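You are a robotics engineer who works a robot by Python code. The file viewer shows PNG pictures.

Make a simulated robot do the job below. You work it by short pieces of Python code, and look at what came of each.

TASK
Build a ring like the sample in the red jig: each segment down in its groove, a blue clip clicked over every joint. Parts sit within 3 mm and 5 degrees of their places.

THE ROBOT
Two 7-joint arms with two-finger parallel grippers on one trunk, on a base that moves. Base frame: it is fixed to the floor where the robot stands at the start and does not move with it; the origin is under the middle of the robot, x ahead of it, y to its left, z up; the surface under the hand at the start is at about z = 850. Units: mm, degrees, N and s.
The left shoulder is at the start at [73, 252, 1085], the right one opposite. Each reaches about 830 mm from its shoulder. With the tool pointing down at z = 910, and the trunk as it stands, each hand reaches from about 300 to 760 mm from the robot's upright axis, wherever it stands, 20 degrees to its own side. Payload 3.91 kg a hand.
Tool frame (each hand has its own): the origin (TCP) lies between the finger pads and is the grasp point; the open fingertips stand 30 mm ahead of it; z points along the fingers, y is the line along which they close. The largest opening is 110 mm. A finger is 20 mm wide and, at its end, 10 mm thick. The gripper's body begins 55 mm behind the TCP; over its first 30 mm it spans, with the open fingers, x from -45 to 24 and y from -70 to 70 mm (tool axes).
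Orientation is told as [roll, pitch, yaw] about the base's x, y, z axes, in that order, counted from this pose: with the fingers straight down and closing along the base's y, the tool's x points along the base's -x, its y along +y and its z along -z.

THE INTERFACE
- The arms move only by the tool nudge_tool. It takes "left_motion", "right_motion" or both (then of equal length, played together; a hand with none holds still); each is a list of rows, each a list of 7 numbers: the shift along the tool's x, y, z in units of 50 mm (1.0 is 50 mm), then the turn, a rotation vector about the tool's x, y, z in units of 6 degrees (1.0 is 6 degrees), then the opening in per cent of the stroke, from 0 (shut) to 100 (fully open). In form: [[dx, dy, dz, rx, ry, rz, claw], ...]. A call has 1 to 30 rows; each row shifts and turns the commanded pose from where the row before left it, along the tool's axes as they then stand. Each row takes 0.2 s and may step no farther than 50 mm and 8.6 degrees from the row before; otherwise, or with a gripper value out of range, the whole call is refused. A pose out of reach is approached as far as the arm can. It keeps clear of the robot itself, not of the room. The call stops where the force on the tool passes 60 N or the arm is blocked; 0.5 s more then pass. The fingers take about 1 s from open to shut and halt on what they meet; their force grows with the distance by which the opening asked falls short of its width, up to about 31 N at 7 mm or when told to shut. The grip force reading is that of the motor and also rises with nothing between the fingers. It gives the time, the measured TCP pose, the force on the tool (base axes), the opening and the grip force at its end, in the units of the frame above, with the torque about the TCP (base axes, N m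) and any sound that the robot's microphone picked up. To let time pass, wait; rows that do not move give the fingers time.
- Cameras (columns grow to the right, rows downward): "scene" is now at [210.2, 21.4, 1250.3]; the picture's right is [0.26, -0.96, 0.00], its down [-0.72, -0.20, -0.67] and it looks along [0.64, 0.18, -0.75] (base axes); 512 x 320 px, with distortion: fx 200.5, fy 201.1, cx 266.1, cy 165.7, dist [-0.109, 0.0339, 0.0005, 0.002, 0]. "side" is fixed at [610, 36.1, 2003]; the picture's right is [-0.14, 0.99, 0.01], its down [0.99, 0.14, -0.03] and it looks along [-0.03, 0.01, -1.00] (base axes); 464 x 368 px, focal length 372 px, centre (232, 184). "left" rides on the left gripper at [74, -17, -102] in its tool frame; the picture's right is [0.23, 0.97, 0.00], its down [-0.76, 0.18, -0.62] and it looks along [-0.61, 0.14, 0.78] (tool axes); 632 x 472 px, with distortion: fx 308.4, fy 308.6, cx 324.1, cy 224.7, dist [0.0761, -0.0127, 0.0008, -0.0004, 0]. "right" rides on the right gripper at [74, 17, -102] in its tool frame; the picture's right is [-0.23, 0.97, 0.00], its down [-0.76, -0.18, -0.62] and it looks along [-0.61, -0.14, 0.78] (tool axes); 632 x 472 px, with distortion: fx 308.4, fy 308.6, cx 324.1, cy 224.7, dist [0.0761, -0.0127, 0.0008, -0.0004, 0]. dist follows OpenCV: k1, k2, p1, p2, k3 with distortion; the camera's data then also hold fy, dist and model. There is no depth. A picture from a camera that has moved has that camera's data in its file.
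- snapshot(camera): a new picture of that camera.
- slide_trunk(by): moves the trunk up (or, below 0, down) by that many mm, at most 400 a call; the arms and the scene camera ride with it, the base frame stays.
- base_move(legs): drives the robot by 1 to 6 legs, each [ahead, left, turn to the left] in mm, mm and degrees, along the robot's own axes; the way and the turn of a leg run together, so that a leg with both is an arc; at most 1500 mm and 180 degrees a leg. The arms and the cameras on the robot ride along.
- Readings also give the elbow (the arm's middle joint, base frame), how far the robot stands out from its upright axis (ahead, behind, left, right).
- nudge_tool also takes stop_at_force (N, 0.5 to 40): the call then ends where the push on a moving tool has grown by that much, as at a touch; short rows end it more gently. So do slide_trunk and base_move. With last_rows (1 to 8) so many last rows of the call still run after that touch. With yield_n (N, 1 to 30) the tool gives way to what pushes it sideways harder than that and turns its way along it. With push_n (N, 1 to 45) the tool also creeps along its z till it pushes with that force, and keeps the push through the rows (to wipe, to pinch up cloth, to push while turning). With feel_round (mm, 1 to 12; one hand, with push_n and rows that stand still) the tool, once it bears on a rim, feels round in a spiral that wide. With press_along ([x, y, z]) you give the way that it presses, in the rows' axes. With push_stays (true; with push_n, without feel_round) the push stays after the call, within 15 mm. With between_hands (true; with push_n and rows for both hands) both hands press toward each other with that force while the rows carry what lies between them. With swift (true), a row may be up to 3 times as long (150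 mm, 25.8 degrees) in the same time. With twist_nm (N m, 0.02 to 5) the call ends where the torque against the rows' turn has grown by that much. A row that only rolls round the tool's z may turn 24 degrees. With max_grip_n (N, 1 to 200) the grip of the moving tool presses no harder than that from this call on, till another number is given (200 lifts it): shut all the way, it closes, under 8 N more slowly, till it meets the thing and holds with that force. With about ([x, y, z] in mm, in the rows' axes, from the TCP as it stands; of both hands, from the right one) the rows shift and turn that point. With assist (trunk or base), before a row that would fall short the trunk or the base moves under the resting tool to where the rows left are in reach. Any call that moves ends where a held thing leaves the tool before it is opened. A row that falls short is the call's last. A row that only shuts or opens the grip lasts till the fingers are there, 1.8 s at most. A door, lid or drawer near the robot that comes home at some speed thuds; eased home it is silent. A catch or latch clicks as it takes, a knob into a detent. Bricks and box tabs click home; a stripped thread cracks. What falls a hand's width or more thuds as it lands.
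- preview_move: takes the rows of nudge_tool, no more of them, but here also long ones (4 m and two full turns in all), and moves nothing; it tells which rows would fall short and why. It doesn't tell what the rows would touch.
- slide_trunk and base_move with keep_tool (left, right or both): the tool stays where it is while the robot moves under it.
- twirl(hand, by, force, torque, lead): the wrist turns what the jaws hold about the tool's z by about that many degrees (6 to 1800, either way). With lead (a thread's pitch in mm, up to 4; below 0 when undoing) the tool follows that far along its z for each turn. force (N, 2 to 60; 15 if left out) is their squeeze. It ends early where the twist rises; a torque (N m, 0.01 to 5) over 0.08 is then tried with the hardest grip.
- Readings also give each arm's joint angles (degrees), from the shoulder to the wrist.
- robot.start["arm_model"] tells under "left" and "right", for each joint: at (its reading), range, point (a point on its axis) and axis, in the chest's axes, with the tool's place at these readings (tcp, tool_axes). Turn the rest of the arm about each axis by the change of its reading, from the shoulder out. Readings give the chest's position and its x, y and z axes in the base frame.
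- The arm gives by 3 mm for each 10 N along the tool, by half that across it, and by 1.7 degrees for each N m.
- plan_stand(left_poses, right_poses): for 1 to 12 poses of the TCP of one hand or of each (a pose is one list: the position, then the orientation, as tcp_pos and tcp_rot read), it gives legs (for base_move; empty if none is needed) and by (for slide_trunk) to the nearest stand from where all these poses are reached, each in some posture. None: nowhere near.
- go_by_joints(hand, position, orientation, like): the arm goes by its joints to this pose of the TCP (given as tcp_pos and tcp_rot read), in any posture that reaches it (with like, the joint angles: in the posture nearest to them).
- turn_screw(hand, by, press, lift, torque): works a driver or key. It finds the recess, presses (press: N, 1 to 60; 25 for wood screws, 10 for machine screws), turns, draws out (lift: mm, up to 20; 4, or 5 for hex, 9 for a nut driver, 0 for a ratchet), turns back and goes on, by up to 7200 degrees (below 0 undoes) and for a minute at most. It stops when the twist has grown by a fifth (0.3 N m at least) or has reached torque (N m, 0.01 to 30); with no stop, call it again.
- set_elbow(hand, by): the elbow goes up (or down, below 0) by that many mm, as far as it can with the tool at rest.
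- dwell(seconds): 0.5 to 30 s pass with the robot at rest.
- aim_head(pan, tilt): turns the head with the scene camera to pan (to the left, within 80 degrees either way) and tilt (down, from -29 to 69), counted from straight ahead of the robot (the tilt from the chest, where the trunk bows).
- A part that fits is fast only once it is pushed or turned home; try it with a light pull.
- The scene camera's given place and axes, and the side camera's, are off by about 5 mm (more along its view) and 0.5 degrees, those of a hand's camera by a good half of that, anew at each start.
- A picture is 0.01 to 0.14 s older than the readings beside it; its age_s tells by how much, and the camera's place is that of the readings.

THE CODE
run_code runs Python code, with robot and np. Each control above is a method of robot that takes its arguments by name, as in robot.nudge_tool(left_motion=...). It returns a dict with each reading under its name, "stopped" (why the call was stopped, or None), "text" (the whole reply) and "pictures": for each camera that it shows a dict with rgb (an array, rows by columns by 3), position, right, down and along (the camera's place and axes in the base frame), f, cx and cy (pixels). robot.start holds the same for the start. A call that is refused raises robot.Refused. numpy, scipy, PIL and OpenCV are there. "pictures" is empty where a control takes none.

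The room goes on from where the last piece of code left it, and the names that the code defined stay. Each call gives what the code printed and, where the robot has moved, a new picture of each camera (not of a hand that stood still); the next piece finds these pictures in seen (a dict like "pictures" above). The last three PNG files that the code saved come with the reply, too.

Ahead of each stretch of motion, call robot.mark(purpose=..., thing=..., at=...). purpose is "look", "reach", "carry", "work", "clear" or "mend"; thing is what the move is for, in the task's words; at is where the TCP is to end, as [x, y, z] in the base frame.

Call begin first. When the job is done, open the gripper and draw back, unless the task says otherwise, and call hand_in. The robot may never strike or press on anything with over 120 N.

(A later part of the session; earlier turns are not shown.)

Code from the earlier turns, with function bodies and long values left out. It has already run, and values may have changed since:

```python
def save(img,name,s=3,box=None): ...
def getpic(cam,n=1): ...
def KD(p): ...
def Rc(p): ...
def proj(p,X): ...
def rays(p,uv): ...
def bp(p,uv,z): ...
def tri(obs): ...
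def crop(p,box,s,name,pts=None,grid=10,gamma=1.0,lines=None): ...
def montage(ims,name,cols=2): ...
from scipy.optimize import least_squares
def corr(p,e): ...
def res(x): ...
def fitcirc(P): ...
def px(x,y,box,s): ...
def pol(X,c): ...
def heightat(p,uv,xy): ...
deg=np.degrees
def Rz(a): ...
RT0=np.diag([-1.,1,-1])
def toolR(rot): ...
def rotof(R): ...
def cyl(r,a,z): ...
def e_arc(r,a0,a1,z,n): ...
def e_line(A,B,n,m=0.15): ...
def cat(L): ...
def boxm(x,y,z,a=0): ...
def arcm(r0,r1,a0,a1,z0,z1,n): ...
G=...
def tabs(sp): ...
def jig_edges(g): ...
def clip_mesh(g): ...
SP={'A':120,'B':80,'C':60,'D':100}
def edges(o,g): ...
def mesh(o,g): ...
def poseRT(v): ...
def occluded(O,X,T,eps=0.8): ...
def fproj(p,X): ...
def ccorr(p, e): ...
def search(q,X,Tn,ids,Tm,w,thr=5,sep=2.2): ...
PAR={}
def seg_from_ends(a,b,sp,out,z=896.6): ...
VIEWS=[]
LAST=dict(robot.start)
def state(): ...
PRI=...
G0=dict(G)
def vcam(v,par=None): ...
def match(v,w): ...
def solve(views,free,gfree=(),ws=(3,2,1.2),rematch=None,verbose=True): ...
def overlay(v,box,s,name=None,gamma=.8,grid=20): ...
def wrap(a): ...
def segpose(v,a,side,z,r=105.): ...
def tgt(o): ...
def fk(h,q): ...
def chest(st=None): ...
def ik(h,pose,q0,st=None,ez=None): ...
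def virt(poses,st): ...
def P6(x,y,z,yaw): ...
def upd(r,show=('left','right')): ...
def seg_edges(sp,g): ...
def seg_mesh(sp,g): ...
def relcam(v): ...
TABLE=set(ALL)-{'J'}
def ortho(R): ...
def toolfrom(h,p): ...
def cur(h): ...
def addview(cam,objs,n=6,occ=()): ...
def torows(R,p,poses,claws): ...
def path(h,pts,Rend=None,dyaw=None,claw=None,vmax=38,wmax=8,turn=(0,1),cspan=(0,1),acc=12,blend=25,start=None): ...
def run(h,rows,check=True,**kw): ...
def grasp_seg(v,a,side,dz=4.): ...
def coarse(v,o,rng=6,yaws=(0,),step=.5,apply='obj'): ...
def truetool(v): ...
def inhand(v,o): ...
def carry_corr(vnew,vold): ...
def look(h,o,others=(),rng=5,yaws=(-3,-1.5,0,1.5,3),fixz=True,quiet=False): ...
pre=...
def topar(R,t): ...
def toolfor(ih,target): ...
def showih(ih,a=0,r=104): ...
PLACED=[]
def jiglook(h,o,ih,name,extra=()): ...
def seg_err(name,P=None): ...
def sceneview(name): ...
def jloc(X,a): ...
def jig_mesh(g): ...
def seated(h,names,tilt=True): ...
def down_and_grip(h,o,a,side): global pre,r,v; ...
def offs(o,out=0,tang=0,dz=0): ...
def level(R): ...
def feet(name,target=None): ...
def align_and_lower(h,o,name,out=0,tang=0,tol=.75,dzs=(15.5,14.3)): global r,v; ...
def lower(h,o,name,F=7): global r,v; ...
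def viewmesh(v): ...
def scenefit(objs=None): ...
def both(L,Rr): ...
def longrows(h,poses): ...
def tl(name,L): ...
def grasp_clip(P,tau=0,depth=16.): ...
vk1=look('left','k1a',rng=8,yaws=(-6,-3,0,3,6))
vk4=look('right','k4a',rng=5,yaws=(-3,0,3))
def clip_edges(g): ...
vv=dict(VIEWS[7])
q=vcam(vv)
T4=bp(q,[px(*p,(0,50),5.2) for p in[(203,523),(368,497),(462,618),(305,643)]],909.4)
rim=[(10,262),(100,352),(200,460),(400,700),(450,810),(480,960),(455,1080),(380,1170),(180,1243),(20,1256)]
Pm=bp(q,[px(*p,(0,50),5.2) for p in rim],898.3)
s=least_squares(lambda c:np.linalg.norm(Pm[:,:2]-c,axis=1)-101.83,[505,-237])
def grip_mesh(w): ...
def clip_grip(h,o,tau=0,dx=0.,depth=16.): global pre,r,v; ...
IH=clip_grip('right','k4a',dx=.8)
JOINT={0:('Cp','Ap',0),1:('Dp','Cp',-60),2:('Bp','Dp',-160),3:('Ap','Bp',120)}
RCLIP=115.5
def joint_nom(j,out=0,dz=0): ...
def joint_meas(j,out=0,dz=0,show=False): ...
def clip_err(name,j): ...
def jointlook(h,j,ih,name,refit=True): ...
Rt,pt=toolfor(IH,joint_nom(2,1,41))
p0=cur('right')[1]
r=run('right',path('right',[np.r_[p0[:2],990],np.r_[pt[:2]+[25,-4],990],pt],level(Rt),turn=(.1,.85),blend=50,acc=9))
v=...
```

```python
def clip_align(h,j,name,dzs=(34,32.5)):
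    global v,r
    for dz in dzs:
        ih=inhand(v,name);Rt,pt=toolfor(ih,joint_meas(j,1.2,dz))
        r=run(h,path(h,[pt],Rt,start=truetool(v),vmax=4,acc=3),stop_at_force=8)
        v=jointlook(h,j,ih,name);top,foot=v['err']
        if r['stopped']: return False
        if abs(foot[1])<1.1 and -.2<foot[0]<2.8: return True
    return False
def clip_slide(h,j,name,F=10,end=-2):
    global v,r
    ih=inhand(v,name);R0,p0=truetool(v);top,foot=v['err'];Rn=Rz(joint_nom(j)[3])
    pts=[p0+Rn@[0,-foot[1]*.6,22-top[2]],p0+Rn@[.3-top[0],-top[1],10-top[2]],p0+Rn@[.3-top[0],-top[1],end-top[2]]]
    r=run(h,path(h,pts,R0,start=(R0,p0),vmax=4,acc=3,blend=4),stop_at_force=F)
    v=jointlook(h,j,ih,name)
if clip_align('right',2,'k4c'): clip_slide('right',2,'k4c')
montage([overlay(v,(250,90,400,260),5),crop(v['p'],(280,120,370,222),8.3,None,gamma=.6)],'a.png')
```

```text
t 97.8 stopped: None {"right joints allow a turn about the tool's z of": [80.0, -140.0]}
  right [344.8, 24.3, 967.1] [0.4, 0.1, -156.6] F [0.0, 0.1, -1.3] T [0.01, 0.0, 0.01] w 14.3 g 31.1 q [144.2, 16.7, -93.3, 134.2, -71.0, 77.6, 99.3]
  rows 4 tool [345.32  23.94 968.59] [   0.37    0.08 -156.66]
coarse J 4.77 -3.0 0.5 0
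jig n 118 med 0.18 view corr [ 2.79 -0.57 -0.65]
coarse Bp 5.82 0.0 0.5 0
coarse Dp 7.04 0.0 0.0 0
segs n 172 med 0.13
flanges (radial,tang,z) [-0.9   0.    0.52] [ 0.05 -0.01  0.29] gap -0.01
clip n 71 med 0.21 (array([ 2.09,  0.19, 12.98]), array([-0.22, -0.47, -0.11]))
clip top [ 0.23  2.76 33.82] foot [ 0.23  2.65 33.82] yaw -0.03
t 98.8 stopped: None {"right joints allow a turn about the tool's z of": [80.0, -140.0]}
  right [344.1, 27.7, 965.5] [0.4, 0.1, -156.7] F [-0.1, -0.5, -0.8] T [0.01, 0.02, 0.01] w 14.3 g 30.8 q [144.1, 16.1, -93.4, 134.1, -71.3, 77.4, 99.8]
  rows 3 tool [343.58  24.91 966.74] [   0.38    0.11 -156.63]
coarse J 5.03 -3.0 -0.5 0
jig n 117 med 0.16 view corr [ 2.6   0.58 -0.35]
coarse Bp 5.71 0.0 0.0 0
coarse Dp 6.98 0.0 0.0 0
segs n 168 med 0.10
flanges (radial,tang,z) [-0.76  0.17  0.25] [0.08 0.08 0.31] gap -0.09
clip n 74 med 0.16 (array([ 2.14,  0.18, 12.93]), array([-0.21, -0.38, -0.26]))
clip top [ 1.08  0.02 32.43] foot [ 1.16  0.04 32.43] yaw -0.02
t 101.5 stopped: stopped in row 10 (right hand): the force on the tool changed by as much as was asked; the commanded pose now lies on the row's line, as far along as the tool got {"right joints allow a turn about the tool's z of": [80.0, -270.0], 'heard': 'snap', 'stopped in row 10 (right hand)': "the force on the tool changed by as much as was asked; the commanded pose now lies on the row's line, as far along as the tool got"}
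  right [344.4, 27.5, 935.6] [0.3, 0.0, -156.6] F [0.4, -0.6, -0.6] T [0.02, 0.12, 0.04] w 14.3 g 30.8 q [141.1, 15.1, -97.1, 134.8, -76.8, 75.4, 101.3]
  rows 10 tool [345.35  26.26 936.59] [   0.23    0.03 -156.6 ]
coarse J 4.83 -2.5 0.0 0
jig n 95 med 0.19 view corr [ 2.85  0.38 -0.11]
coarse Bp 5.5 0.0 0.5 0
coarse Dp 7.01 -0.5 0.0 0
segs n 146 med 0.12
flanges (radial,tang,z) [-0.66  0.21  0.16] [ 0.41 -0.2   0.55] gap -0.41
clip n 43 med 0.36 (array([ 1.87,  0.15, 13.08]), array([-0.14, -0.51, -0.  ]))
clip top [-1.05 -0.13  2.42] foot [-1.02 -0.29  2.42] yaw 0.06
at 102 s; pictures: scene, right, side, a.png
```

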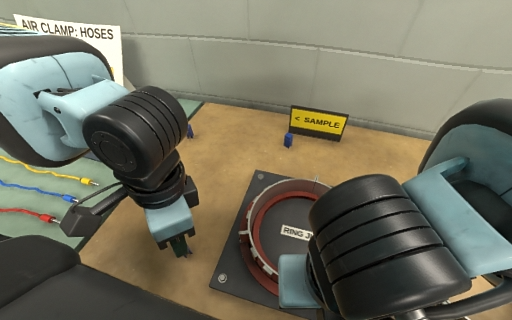

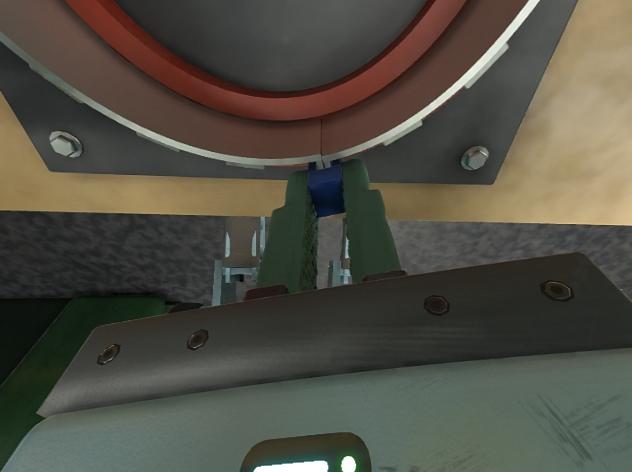

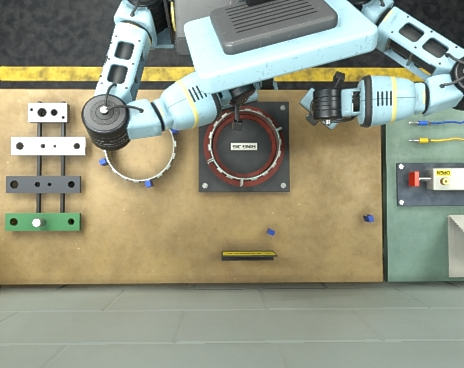

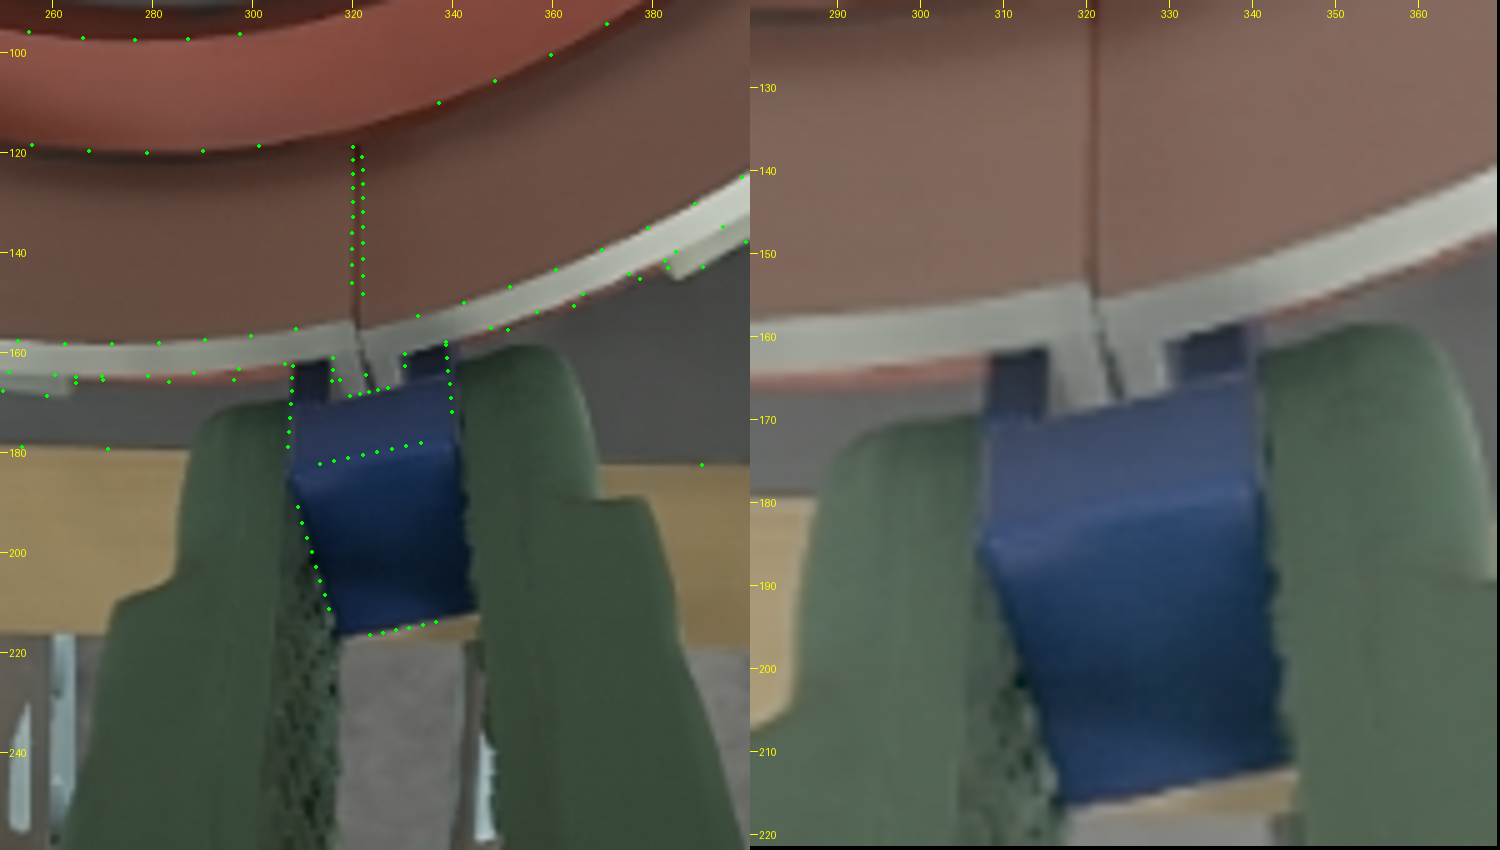

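```python
print(LAST['text'][-400:])
robot.mark(purpose='work',thing='blue clip',at=toolfor(IH,joint_nom(2))[1].round(1).tolist())
r=run('right',[[0,0,.04,0,0,0,0]]*3+[[0,0,.02,0,0,0,0]])
v=jointlook('right',2,IH,'k4c')
montage([overlay(v,(250,90,400,260),5),crop(v['p'],(280,120,370,222),8.3,None,gamma=.6)],'a.png')
```

```text
heading: [66.7, 21.6, 7.9]
stands out: [458.0, 306.0, 556.0, 380.0]
chest position: [124.4, 28.2, 1095.6]
chest axes: [[0.8516, 0.1194, -0.5105], [-0.1388, 0.9903, 0.0], [0.5056, 0.0708, 0.8599]]
head pan, tilt: [15.3, 48.2]
heard: snap
stopped in row 10 (right hand): the force on the tool changed by as much as was asked; the commanded pose now lies on the row's line, as far along as the tool got
t 102.4 stopped: None {"right joints allow a turn about the tool's z of": [70.0, -270.0]}
  right [344.2, 27.5, 935.5] [0.3, 0.2, -156.6] F [-0.1, -2.2, 18.2] T [-0.01, 0.1, 0.04] w 14.3 g 31.0 q [141.0, 15.1, -97.2, 134.8, -77.0, 75.5, 101.4]
  rows 4 tool [344.65  26.75 936.65] [   0.26    0.21 -156.69]
coarse J 4.78 -3.0 0.5 0
jig n 95 med 0.20 view corr [ 3.3  -0.04 -0.2 ]
coarse Bp 5.6 0.0 0.5 0
coarse Dp 6.9 -0.5 0.0 0
segs n 147 med 0.13
flanges (radial,tang,z) [-0.67  0.17  0.15] [ 0.56 -0.18  0.5 ] gap -0.35
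clip n 43 med 0.36 (array([ 1.78,  0.19, 12.97]), array([-0.14, -0.56,  0.31]))
clip top [-0.94 -0.17  2.53] foot [-1.25 -0.34  2.53] yaw 0.05
at 102 s; pictures: scene, side, a.png
```

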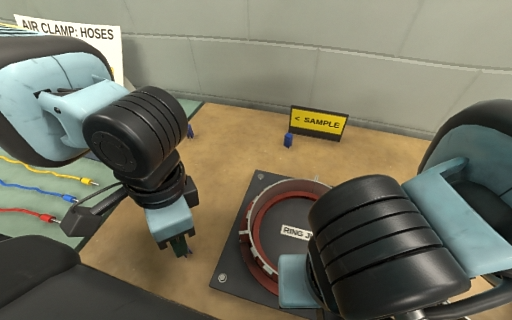

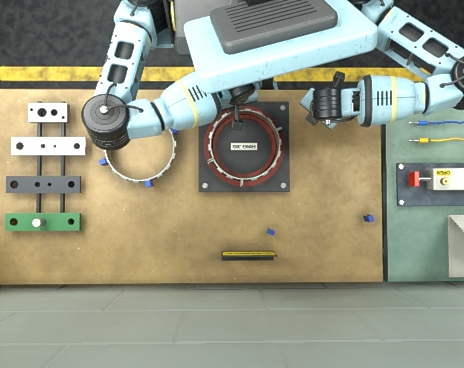

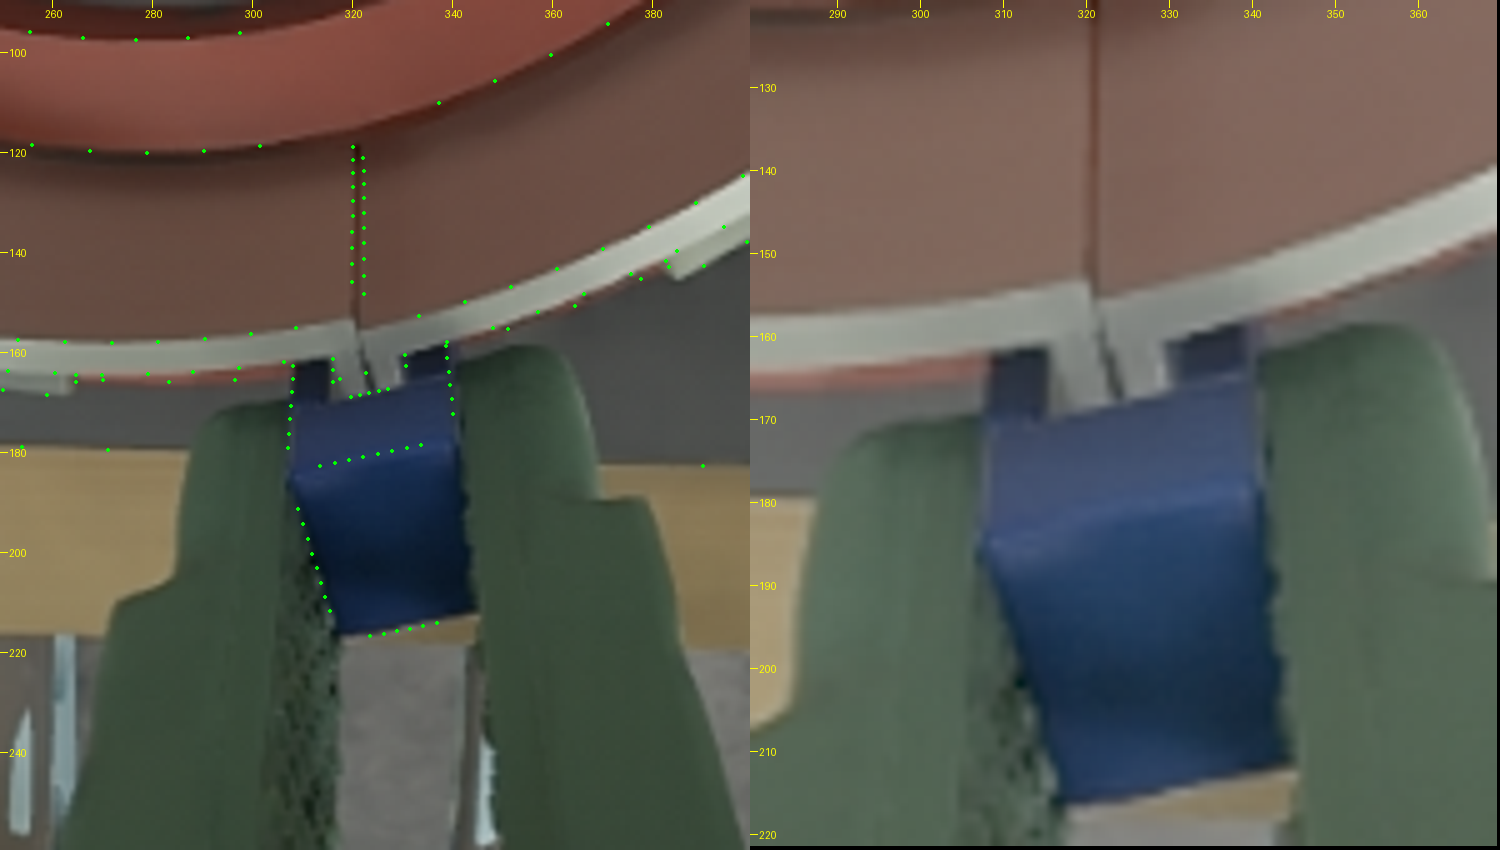

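```python
vpress=v
r=run('right',[[0,0,-.06,0,0,0,0]]*2+[[0,0,-.04,0,0,0,0]]*2+[[0]*7]*3)
v=jointlook('right',2,IH,'k4c')
montage([crop(vpress['p'],(280,100,370,222),7,None,gamma=.6),crop(v['p'],(280,100,370,222),7,None,gamma=.6)],'a.png')
```

```text
t 103.9 stopped: None {'left_mean force': [-0.47, -0.03, 0.12], 'right_mean force': [3.15, -1.5, -5.16], "right joints allow a turn about the tool's z of": [80.0, -270.0]}
  right [345.6, 28.2, 937.3] [0.2, -0.2, -156.6] F [2.8, -1.2, -4.9] T [0.06, 0.19, 0.02] w 14.3 g 31.2 q [141.0, 15.1, -96.8, 134.5, -76.4, 75.7, 101.2]
  rows 7 tool [345.32  27.17 936.69] [   0.24   -0.28 -156.71]
coarse J 4.65 -2.5 0.0 0
jig n 99 med 0.20 view corr [3.23 0.05 1.01]
coarse Bp 5.38 0.0 0.0 0
coarse Dp 6.93 0.0 0.0 0
segs n 134 med 0.09
flanges (radial,tang,z) [-0.45 -0.2   0.  ] [ 0.6  -0.29  0.19] gap -0.1
clip n 40 med 0.25 (array([ 2.05,  0.16, 13.02]), array([-0.23, -0.42, -0.38]))
clip top [-1.97 -0.33  3.92] foot [-1.47 -0.44  3.92] yaw -0.13
at 104 s; pictures: scene, side, a.png
```

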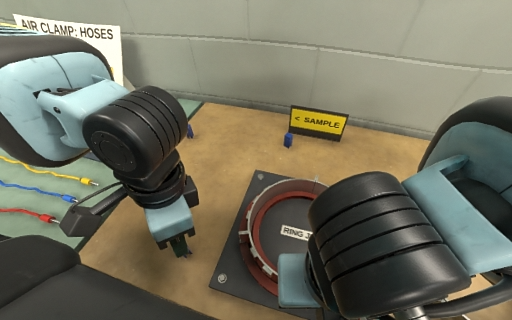

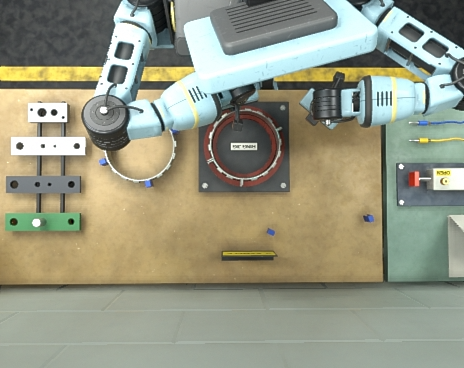

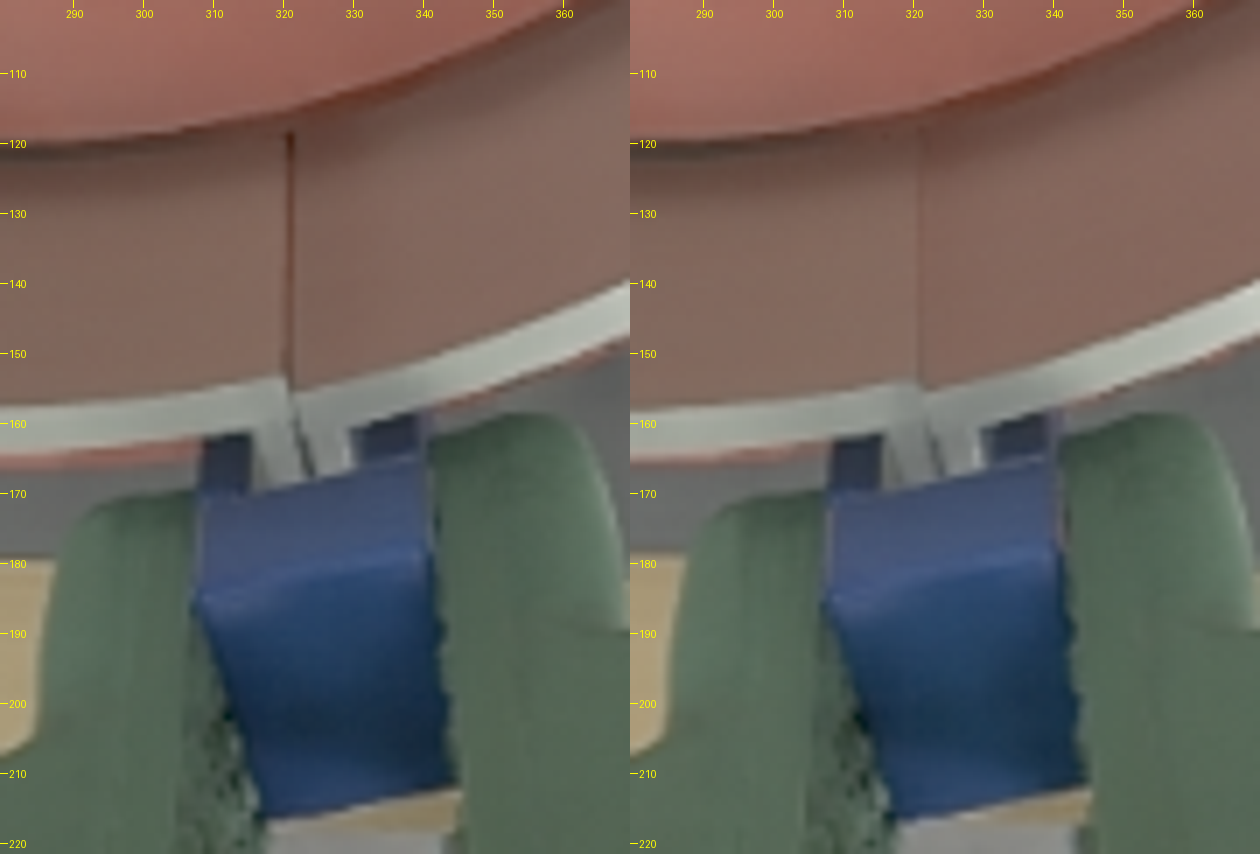

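```python
p0=cur('right')[1];park=np.array([490,-270,1010.])
robot.mark(purpose='clear',thing='blue clip',at=park.tolist())
r=run('right',[[0,0,.05,0,0,0,0],[0,0,.04,0,0,0,0],[0,0,0,0,0,0,0],[0,0,0,0,0,0,18],[0,0,0,0,0,0,34]],check=False)
v=jointlook('right',2,IH,'k4c');PAR['k4p']=np.r_[joint_meas(2),0,0];PLACED.append('k4p');vrel=v
r=run('right',path('right',[np.r_[p0[:2],995],np.array([440,-90,1002.]),park],toolR([0,0,-165]),turn=(.15,1),blend=22))
vs=scenefit();vs['objs']+=['k4p']
montage([overlay(vs,(290,275,335,315),16),overlay(vrel,(270,120,390,230),6)],'a.png')
```

```text
t 105.2 stopped: None {'left_mean force': [0.0, 0.16, -0.05], 'right_mean force': [-0.29, 0.42, 0.46], "right joints allow a turn about the tool's z of": [80.0, -270.0]}
  right [345.8, 28.2, 935.2] [0.4, 0.1, -156.7] F [1.3, -0.2, 0.0] T [0.0, 0.02, -0.04] w 37.8 g 0.0 q [140.8, 14.9, -97.2, 134.7, -77.1, 75.6, 101.7]
  rows 5 tool [345.6   27.31 934.86] [   0.31    0.11 -156.78]
coarse J 4.88 -2.5 0.5 0
jig n 93 med 0.21 view corr [ 2.76 -0.11  0.24]
coarse Bp 5.64 0.0 0.5 0
coarse Dp 6.77 0.0 0.5 0
segs n 145 med 0.11
flanges (radial,tang,z) [-0.44 -0.76  0.3 ] [ 0.11 -1.06  0.46] gap -0.29
clip n 53 med 0.24 (array([ 1.37, -0.21, 12.32]), array([-0.37, -0.58,  0.16]))
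clip top [-0.64  0.06  1.77] foot [-0.79 -0.07  1.77] yaw -0.33
t 108.4 stopped: None {"right joints allow a turn about the tool's z of": [120.0, -220.0]}
  right [491.0, -269.1, 1011.7] [0.3, 0.2, -164.6] F [-0.1, 0.6, 0.6] T [-0.02, 0.0, -0.04] w 37.8 g 0.0 q [143.2, 75.7, -91.9, 127.4, -73.5, 102.2, 45.9]
  rows 14 tool [ 490.74 -271.42 1011.82] [   0.18    0.18 -164.57]
scene jig n 355 med 0.13
Ds [ 455.43   72.42  909.74 -107.25   -0.      0.  ] 69 med 0.15
  foot at -50.0 radial,tangential,z [-0.01 -1.07 -0.  ]
  foot at 0 radial,tangential,z [-0.25 -0.95 -0.  ]
  foot at 50.0 radial,tangential,z [-0.31 -0.7  -0.  ]
Cs [455.11  71.76 909.74 -26.84  -0.     0.  ] 19 med 0.15
  foot at -30.0 radial,tangential,z [ 0.07 -0.6   0.  ]
  foot at 0 radial,tangential,z [-0.22 -0.56  0.  ]
  foot at 30.0 radial,tangential,z [-0.45 -0.37  0.  ]
As [456.28  73.61 909.75  63.08   0.    -0.  ] 31 med 0.15
  foot at -60.0 radial,tangential,z [0.82 1.26 0.  ]
  foot at 0 radial,tangential,z [ 1.65 -0.17  0.  ]
  foot at 60.0 radial,tangential,z [ 0.83 -1.6   0.  ]
Bs [456.24  72.41 909.75 162.96  -0.    -0.  ] 36 med 0.15
  foot at -40.0 radial,tangential,z [-0.15 -1.12  0.  ]
  foot at 0 radial,tangential,z [-0.59 -0.85  0.  ]
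  foot at 40.0 radial,tangential,z [-0.75 -0.37  0.  ]
at 108 s; pictures: scene, right, side, a.png
```

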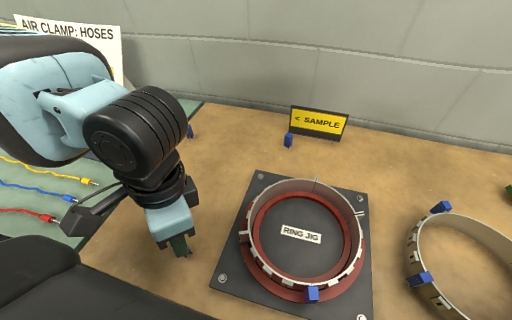

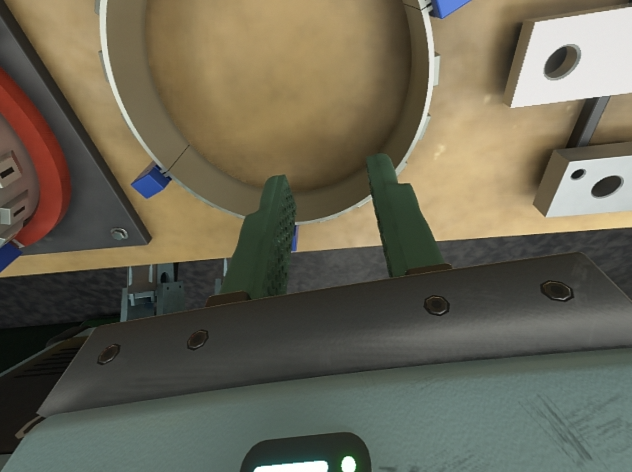

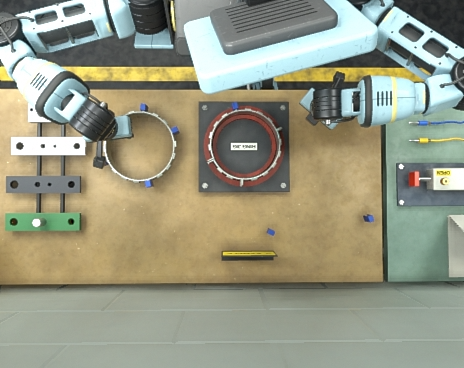

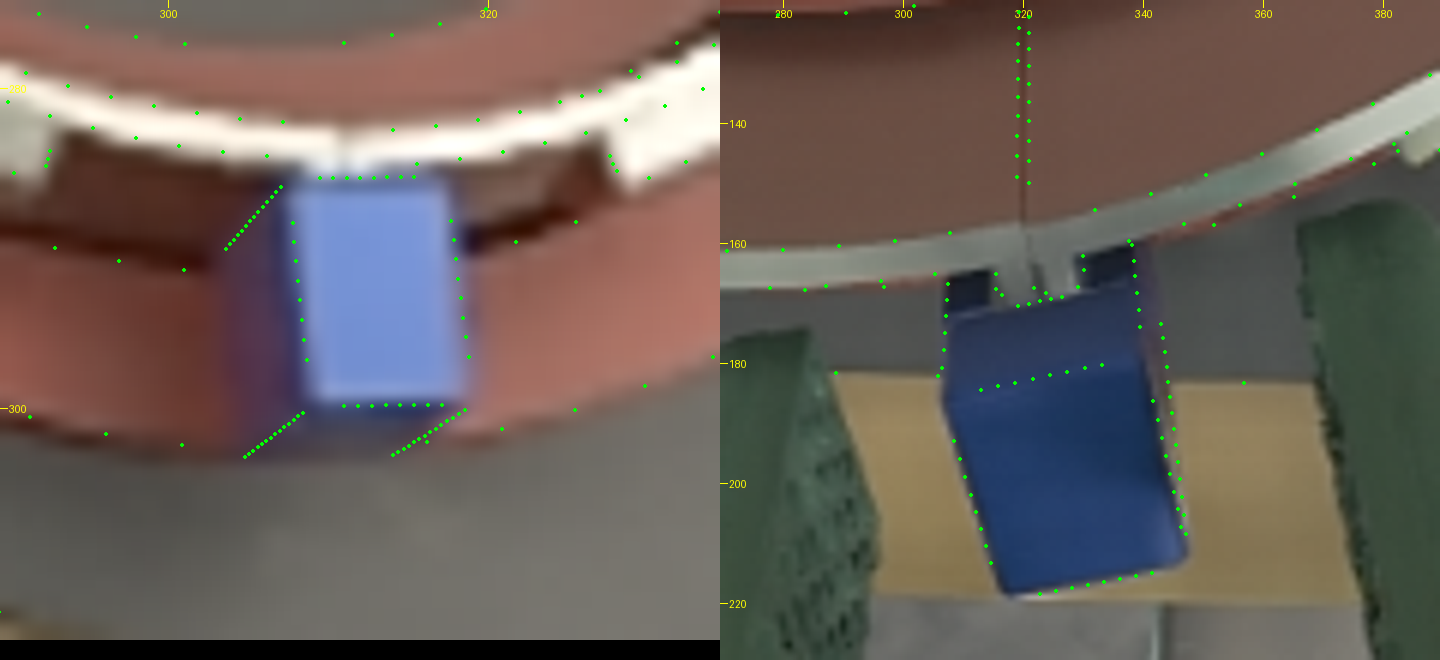

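```python
for tau in(10,14,18,22,26):
    Rg,pg=grasp_clip(PAR['k1a'],tau);pg=pg+Rz(63)@[2.5,0,0];x,y,z=pg
    Rt,pt=grasp_clip(joint_nom(0),tau)
    L=[[x,y,z+42,0,tau,63],[x,y,z,0,tau,63],[x-6,y,z,0,tau,63],[x,y,985,0,tau,63],[pt[0],pt[1],985,0,tau,3],[pt[0],pt[1],925,0,tau,3]]
    print(tau,robot.preview_move(left_motion=longrows('left',L))['text'][:160])
L=[P6(571,78,985,3),P6(620,478,945,24),P6(620,478,904,24),P6(519,-25,985,-57),P6(519,-25,925,-57),P6(702,188,970,-105),P6(702,188,904,-105),P6(392,169,985,-237),P6(392,169,925,-237)]
print(robot.preview_move(left_motion=longrows('left',L))['text'][:160])
```

```text
10 left hand would fall short: row 2, 3, 4, 5 (row 2: joint 4 at its end (1 is at the shoulder); short by 3.0 mm and 12.0 degrees; another posture of the arm reach
14 left hand would fall short: row 3, 4, 5 (row 3: joint 4 at its end (1 is at the shoulder); short by 41.0 mm and 0.0 degrees; another posture of the arm reaches 
18 every row is in reach
22 every row is in reach
26 every row is in reach
every row is in reach
at 108 s; pictures: scene, side
```

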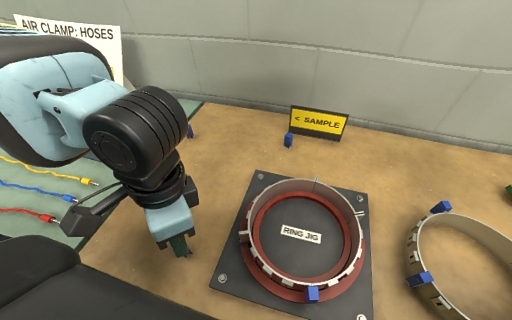

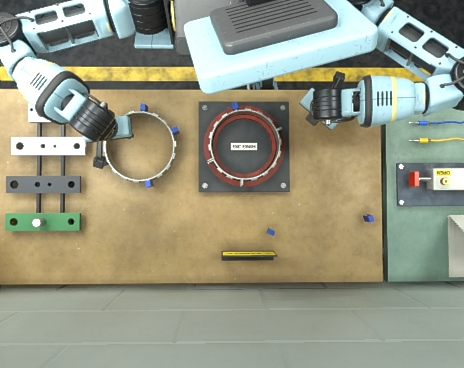

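```python
Rg,pg=grasp_clip(PAR['k1a'],20);pg=pg+Rz(63)@[3,0,0]
robot.mark(purpose='reach',thing='blue clip near the robot',at=pg.round(1).tolist())
r=run('left',path('left',[pg+[0,0,32]],Rg,vmax=3,acc=.35,wmax=8.3))
if r:
    v=look('left','k1a',rng=7,yaws=(-4,0,4));vk1=v
    montage([overlay(v,(280,120,370,230),7),crop(v['p'],(280,120,370,230),7,None,gamma=.5)],'a.png')
```

```text
t 112.2 stopped: None {"left joints allow a turn about the tool's z of": [300.0, -50.0]}
  left [336.2, 275.0, 934.7] [0.2, 19.9, 63.0] F [-0.6, 0.2, 0.4] T [0.01, 0.0, 0.01] w 49.7 g 0.1 q [149.3, 67.5, -114.9, 142.1, 114.7, -71.3, 123.1]
  rows 17 tool [337.   275.35 935.36] [ 0.08 19.89 63.02]
coarse k1a 3.65 0.19999999999999574 2.5999999999999943 4
look 61 k1a [332.06 268.42 890.85  64.63] n 70 med 0.33
at 112 s; pictures: scene, left, side, a.png
```

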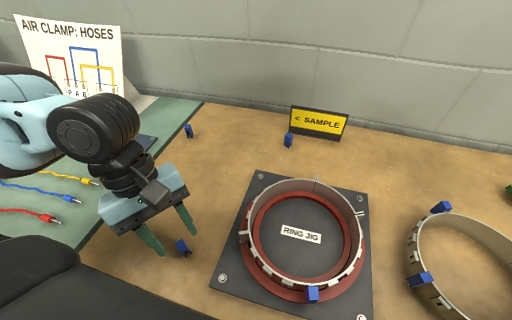

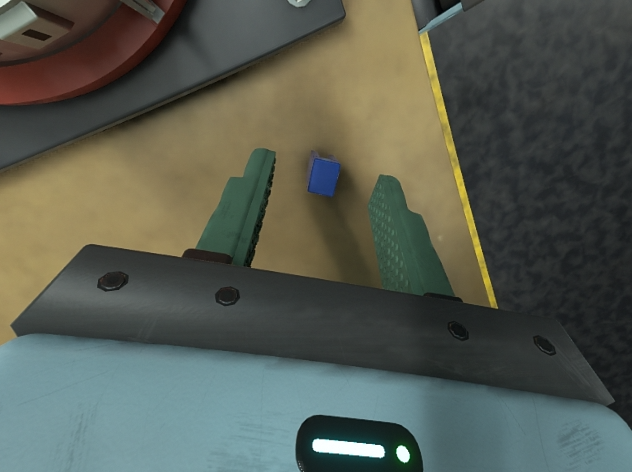

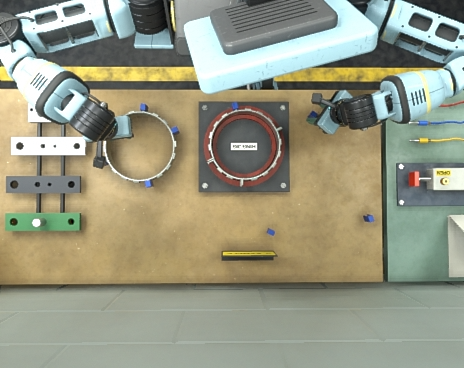

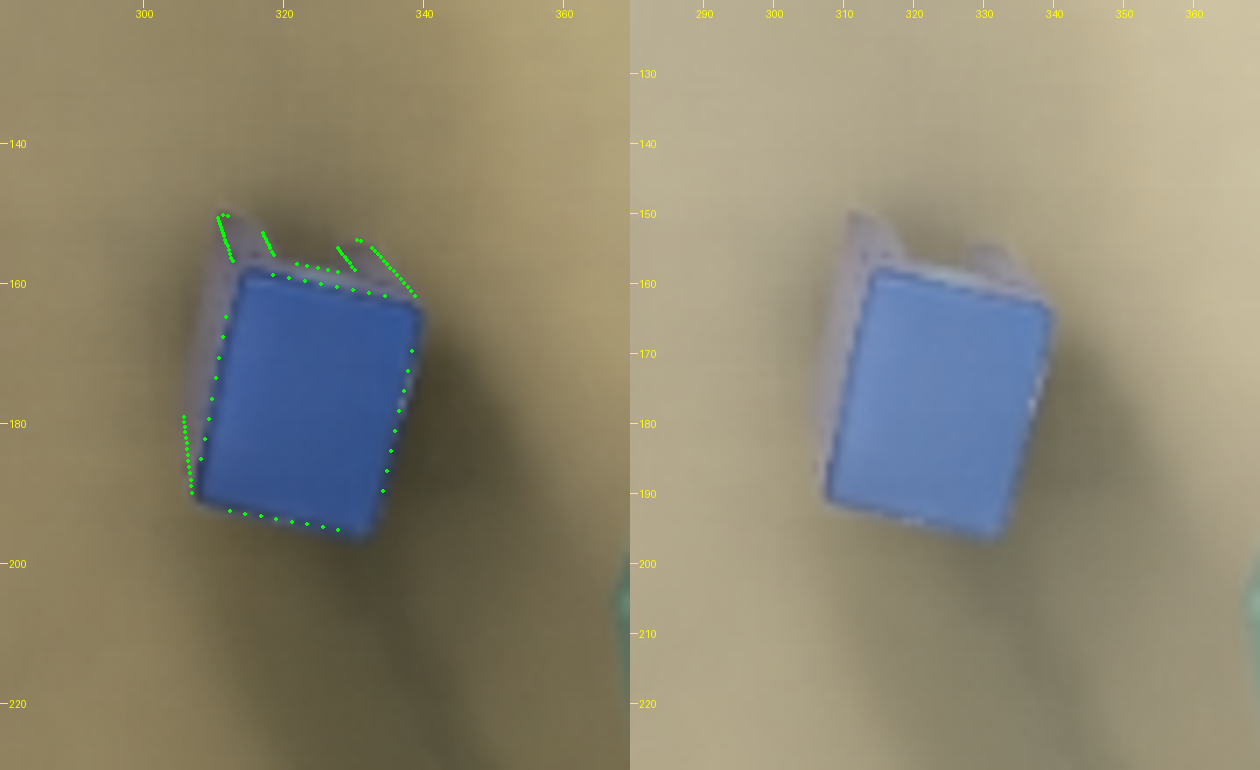

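```python
def topfit(v,uv,z):
    T=bp(vcam(v),uv,z);ex=(T[2]+T[3]-T[0]-T[1])/2;ey=(T[1]+T[2]-T[0]-T[3])/2
    print(T.mean(0),deg(np.arctan2(ex[1],ex[0])),deg(np.arctan2(ey[1],ey[0]))-90,np.linalg.norm(ex),np.linalg.norm(ey));return np.r_[T.mean(0),deg(np.arctan2(ex[1],ex[0]))]
PAR['k1a']=topfit(v,[(314,157.5),(340.3,163.3),(333,197),(307,191)],889.2)
IH=clip_grip('left','k1a',tau=20,dx=3,depth=17)
montage([overlay(v,(280,130,370,240),7),crop(v['p'],(280,130,370,240),7,None,gamma=.5)],'a.png')
```

```text
[331.85 268.88 889.2 ] 63.43834652691109 62.05513760952317 18.892356940488355 14.846168647347389
t 114.3 stopped: None {"left joints allow a turn about the tool's z of": [290.0, -50.0]}
  left [335.0, 278.6, 899.3] [0.0, 20.0, 63.4] F [0.0, -0.4, -0.4] T [-0.01, 0.02, 0.01] w 49.7 g 0.1 q [144.2, 67.9, -117.6, 142.4, 107.8, -68.1, 123.0]
  rows 6 tool [336.79 277.66 900.13] [-0.13 20.   63.35]
coarse k1a 3.55 0.3999999999999968 -0.8000000000000025 0
look 62 k1a [332.12 267.75 890.45  63.18] n 87 med 0.14
err [ 1.77 -0.3  -1.61] [-0.13 20.   63.35] [ 0.   20.   63.18]
t 116.5 stopped: None {'left_mean force': [0.05, -0.05, 0.09], 'right_mean force': [-0.07, -0.33, -0.15], "left joints allow a turn about the tool's z of": [290.0, -50.0]}
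  left [335.0, 278.7, 899.4] [0.0, 20.0, 63.4] F [0.2, 0.0, 0.3] T [-0.02, 0.02, 0.01] w 14.5 g 30.7 q [144.2, 67.9, -117.6, 142.4, 107.8, -68.1, 123.0]
  rows 7 tool [336.79 277.73 900.22] [-0.14 20.01 63.36]
coarse k1b 3.27 4.440892098500626e-16 4.440892098500626e-16 0
look 63 k1b [332.23 267.51 890.62  64.05   0.42  -0.08] n 62 med 0.27
(array([ 6.99, -0.24, 12.84]), array([ -0.2,   0.2, -20. ])) (array([ 7.21, -0.47, 12.84]), array([  0.74,   0.32, -20.09]))
at 117 s; pictures: scene, left, side, a.png
```

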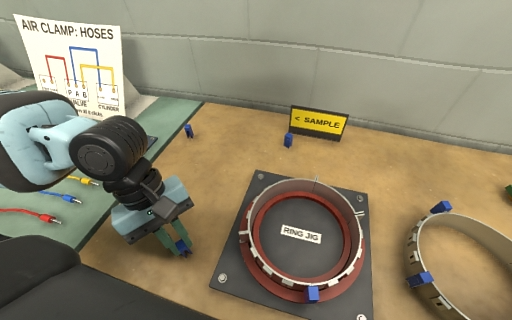

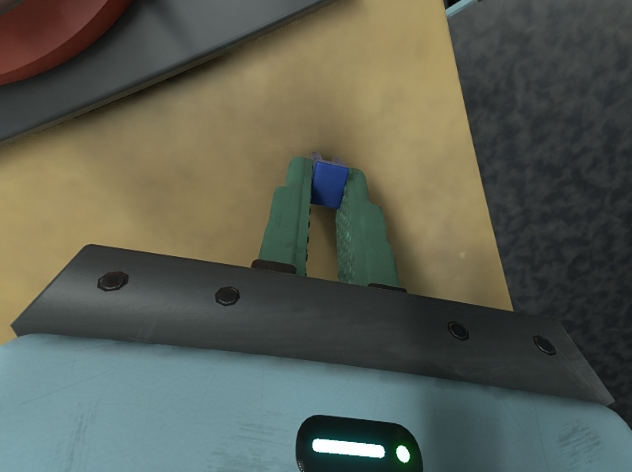

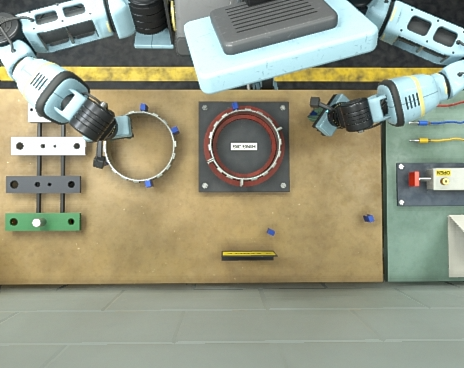

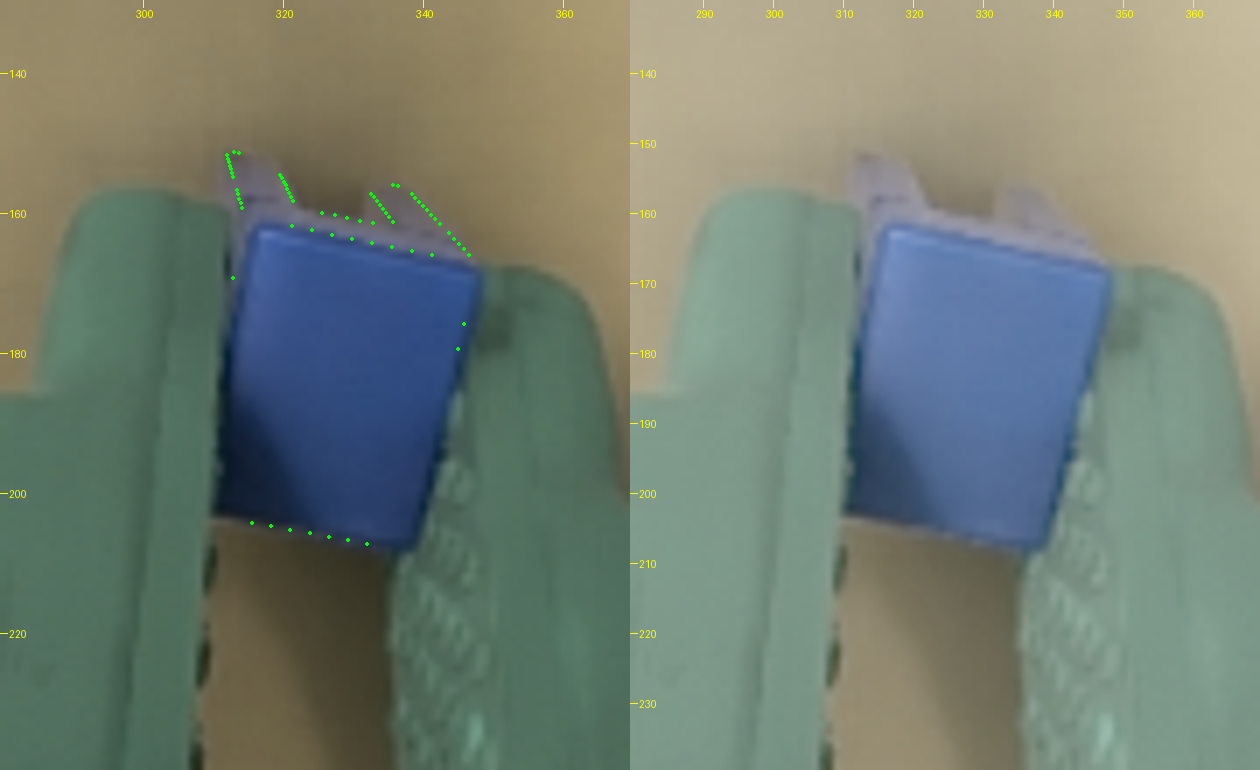

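```python
def clean_ih(h,v,name,ztop=889.0):
    R,t=truetool(v);q=vcam(v);X=PAR[name][:3];d=X-q['position'];X=X+d*(ztop-X[2])/d[2]
    pitch=topar(RT0@R.T@Rz(PAR[name][3]),X)[5]
    return RT0@poseRT([0,0,0,0,0,pitch])[0],R.T@(X-t)
IH=clean_ih('left',v,'k1b');print(showih(IH,0,0));TABLE.discard('k1')
_jl=jointlook
def jointlook(h,j,ih,name,refit=False): return _jl(h,j,ih,name,refit)
Rt,pt=toolfor(IH,joint_nom(0,1,41));p0=cur('left')[1];print(pt,rotof(Rt))
robot.mark(purpose='carry',thing='blue clip',at=toolfor(IH,joint_nom(0))[1].round(1).tolist())
r=run('left',path('left',[np.r_[p0[:2]+[6,0],992],np.r_[pt[:2]+[-18,15],990],pt],Rt,turn=(.1,.85),blend=45,acc=9))
if r:
    v=jointlook('left',0,IH,'k1c');vs=sceneview('k1c');vs['objs']+=['Ap','Cp'];vs['tool']={}
    montage([overlay(v,(270,90,390,230),6),overlay(vs,(295,145,340,195),16)],'a.png')
```

```text
(array([ 6.38, -0.26, 14.26]), array([  0.  ,   0.  , -20.01]))
[582.71  79.45 972.93] [ 0.   20.01  3.17]
t 120.0 stopped: None {"left joints allow a turn about the tool's z of": [230.0, -130.0]}
  left [581.6, 79.4, 972.5] [-0.1, 20.1, 3.1] F [0.3, 0.1, 0.2] T [0.03, 0.0, -0.01] w 14.5 g 31.3 q [134.3, 1.5, -101.4, 62.7, 123.8, -98.3, 55.3]
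  rows 15 tool [581.34  78.22 973.98] [-0.14 20.09  3.18]
coarse J 4.81 0.0 1.5 0
jig n 152 med 0.16 view corr [ 0.22 -1.46 -0.69]
coarse Cp 8.12 0.5 0.5 0
coarse Ap 5.29 -0.5 0.5 0
segs n 221 med 0.10
flanges (radial,tang,z) [ 0.24  0.07 -0.22] [-0.27  0.58  0.07] gap 0.51
clip top [-0.65 -3.02 41.43] foot [-0.74 -3.13 41.43] yaw 0.08
at 120 s; pictures: scene, left, side, a.png
```

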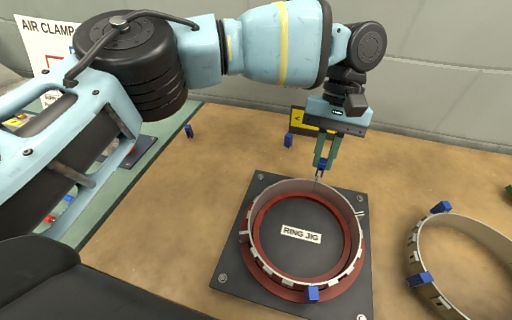

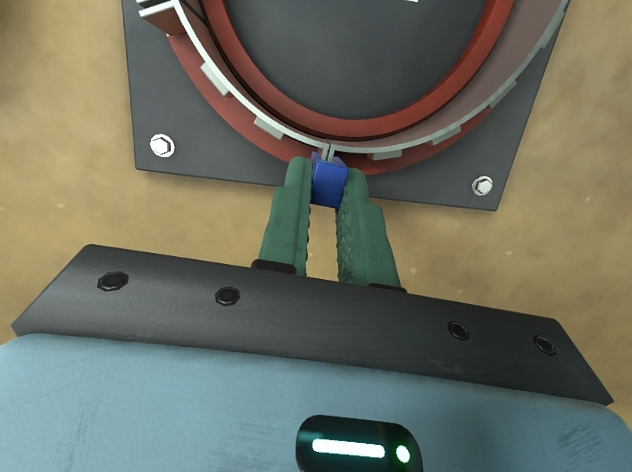

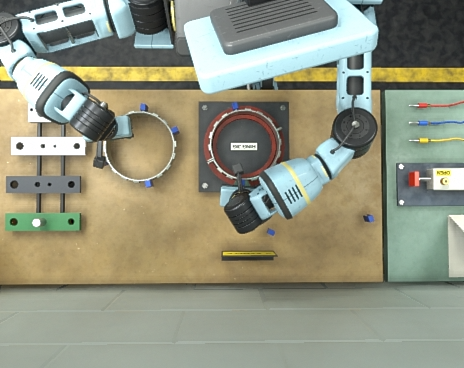

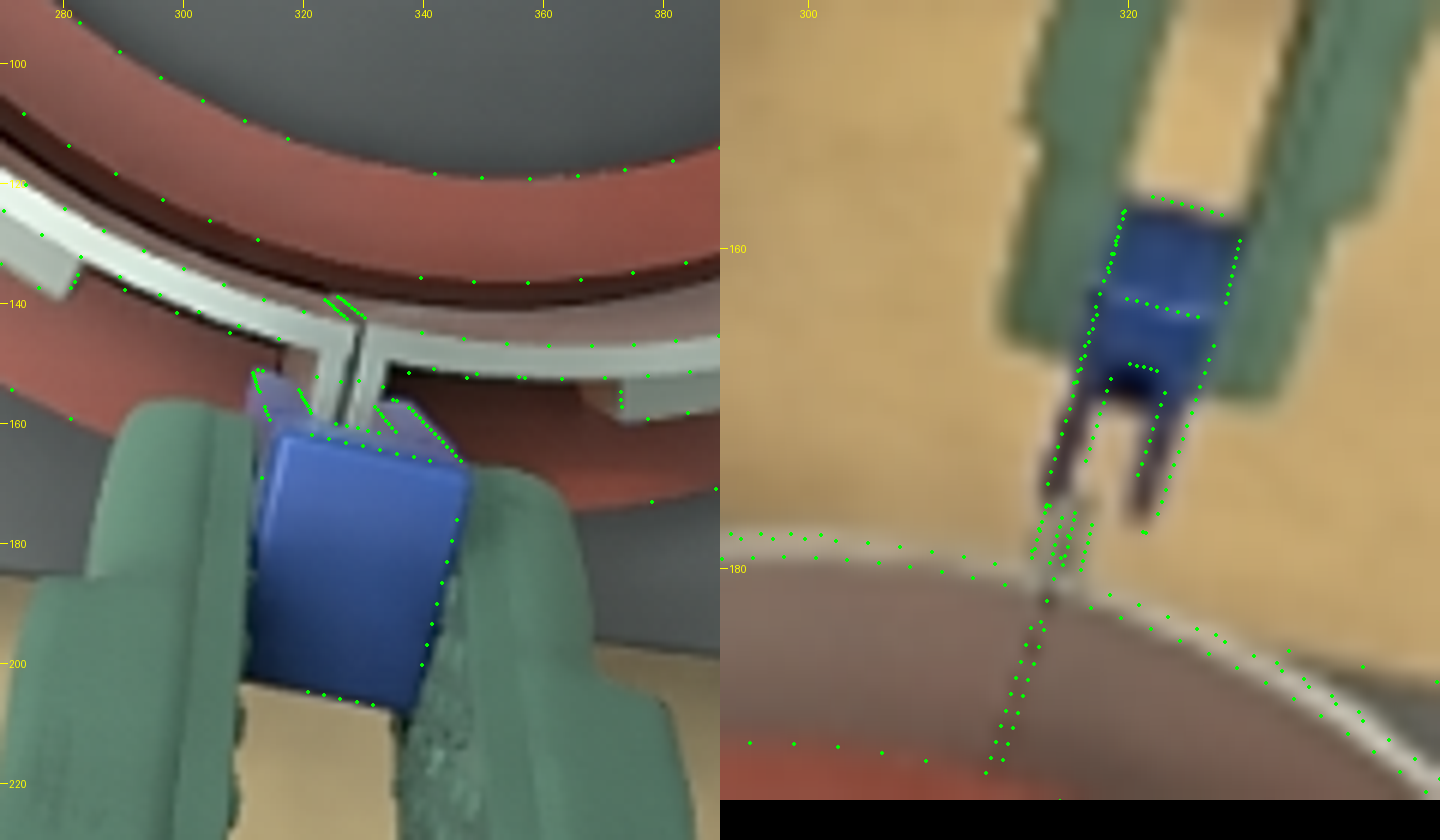

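```python
if clip_align('left',0,'k1c'):
    robot.mark(purpose='work',thing='blue clip',at=toolfor(IH,joint_nom(0))[1].round(1).tolist())
    clip_slide('left',0,'k1c',F=17,end=-9)
vs=sceneview('k1c');vs['objs']+=['Ap','Cp'];vs['tool']={}
montage([overlay(v,(270,110,390,240),6),overlay(vs,(295,150,340,200),16)],'a.png')
```

```text
t 121.0 stopped: None {"left joints allow a turn about the tool's z of": [230.0, -130.0]}
  left [580.6, 82.3, 965.6] [-0.1, 20.1, 3.1] F [-1.0, -0.5, -0.6] T [-0.02, -0.04, -0.01] w 14.5 g 30.9 q [133.7, 2.1, -101.6, 63.2, 123.2, -97.7, 55.1]
  rows 4 tool [582.44  82.98 964.8 ] [-0.25 20.16  3.27]
coarse J 4.6 0.0 2.0 0
jig n 152 med 0.15 view corr [ 0.13 -2.22  1.43]
coarse Cp 8.2 0.0 0.0 0
coarse Ap 5.46 0.0 0.0 0
segs n 196 med 0.11
flanges (radial,tang,z) [ 0.27  0.24 -0.1 ] [-0.25  0.71  0.08] gap 0.47
clip top [ 0.55  0.79 34.34] foot [ 0.41  0.63 34.34] yaw 0.18
t 124.1 stopped: stopped in row 13 (left hand): the force on the tool changed by as much as was asked; the commanded pose now lies on the row's line, as far along as the tool got {"left joints allow a turn about the tool's z of": [230.0, -130.0], 'heard': 'snap', 'stopped in row 13 (left hand)': "the force on the tool changed by as much as was asked; the commanded pose now lies on the row's line, as far along as the tool got"}
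  left [581.3, 80.8, 932.4] [-0.3, 20.2, 3.2] F [-3.0, -0.2, 0.8] T [0.02, 0.07, 0.04] w 14.5 g 31.0 q [131.0, 1.8, -103.5, 63.6, 121.9, -94.7, 54.7]
  rows 13 tool [582.56  80.   932.63] [-0.22 20.3   3.24]
coarse J 4.8 0.0 1.5 0
jig n 139 med 0.17 view corr [-0.23 -1.4   0.44]
coarse Cp 8.0 -0.5 0.0 0
coarse Ap 5.64 1.0 -0.5 0
segs n 169 med 0.13
flanges (radial,tang,z) [ 0.2   0.02 -0.11] [ 0.69 -0.05  0.16] gap -0.07
clip top [-0.21 -0.74  1.18] foot [-0.43 -0.86  1.18] yaw 0.2
at 124 s; pictures: scene, left, side, a.png
```

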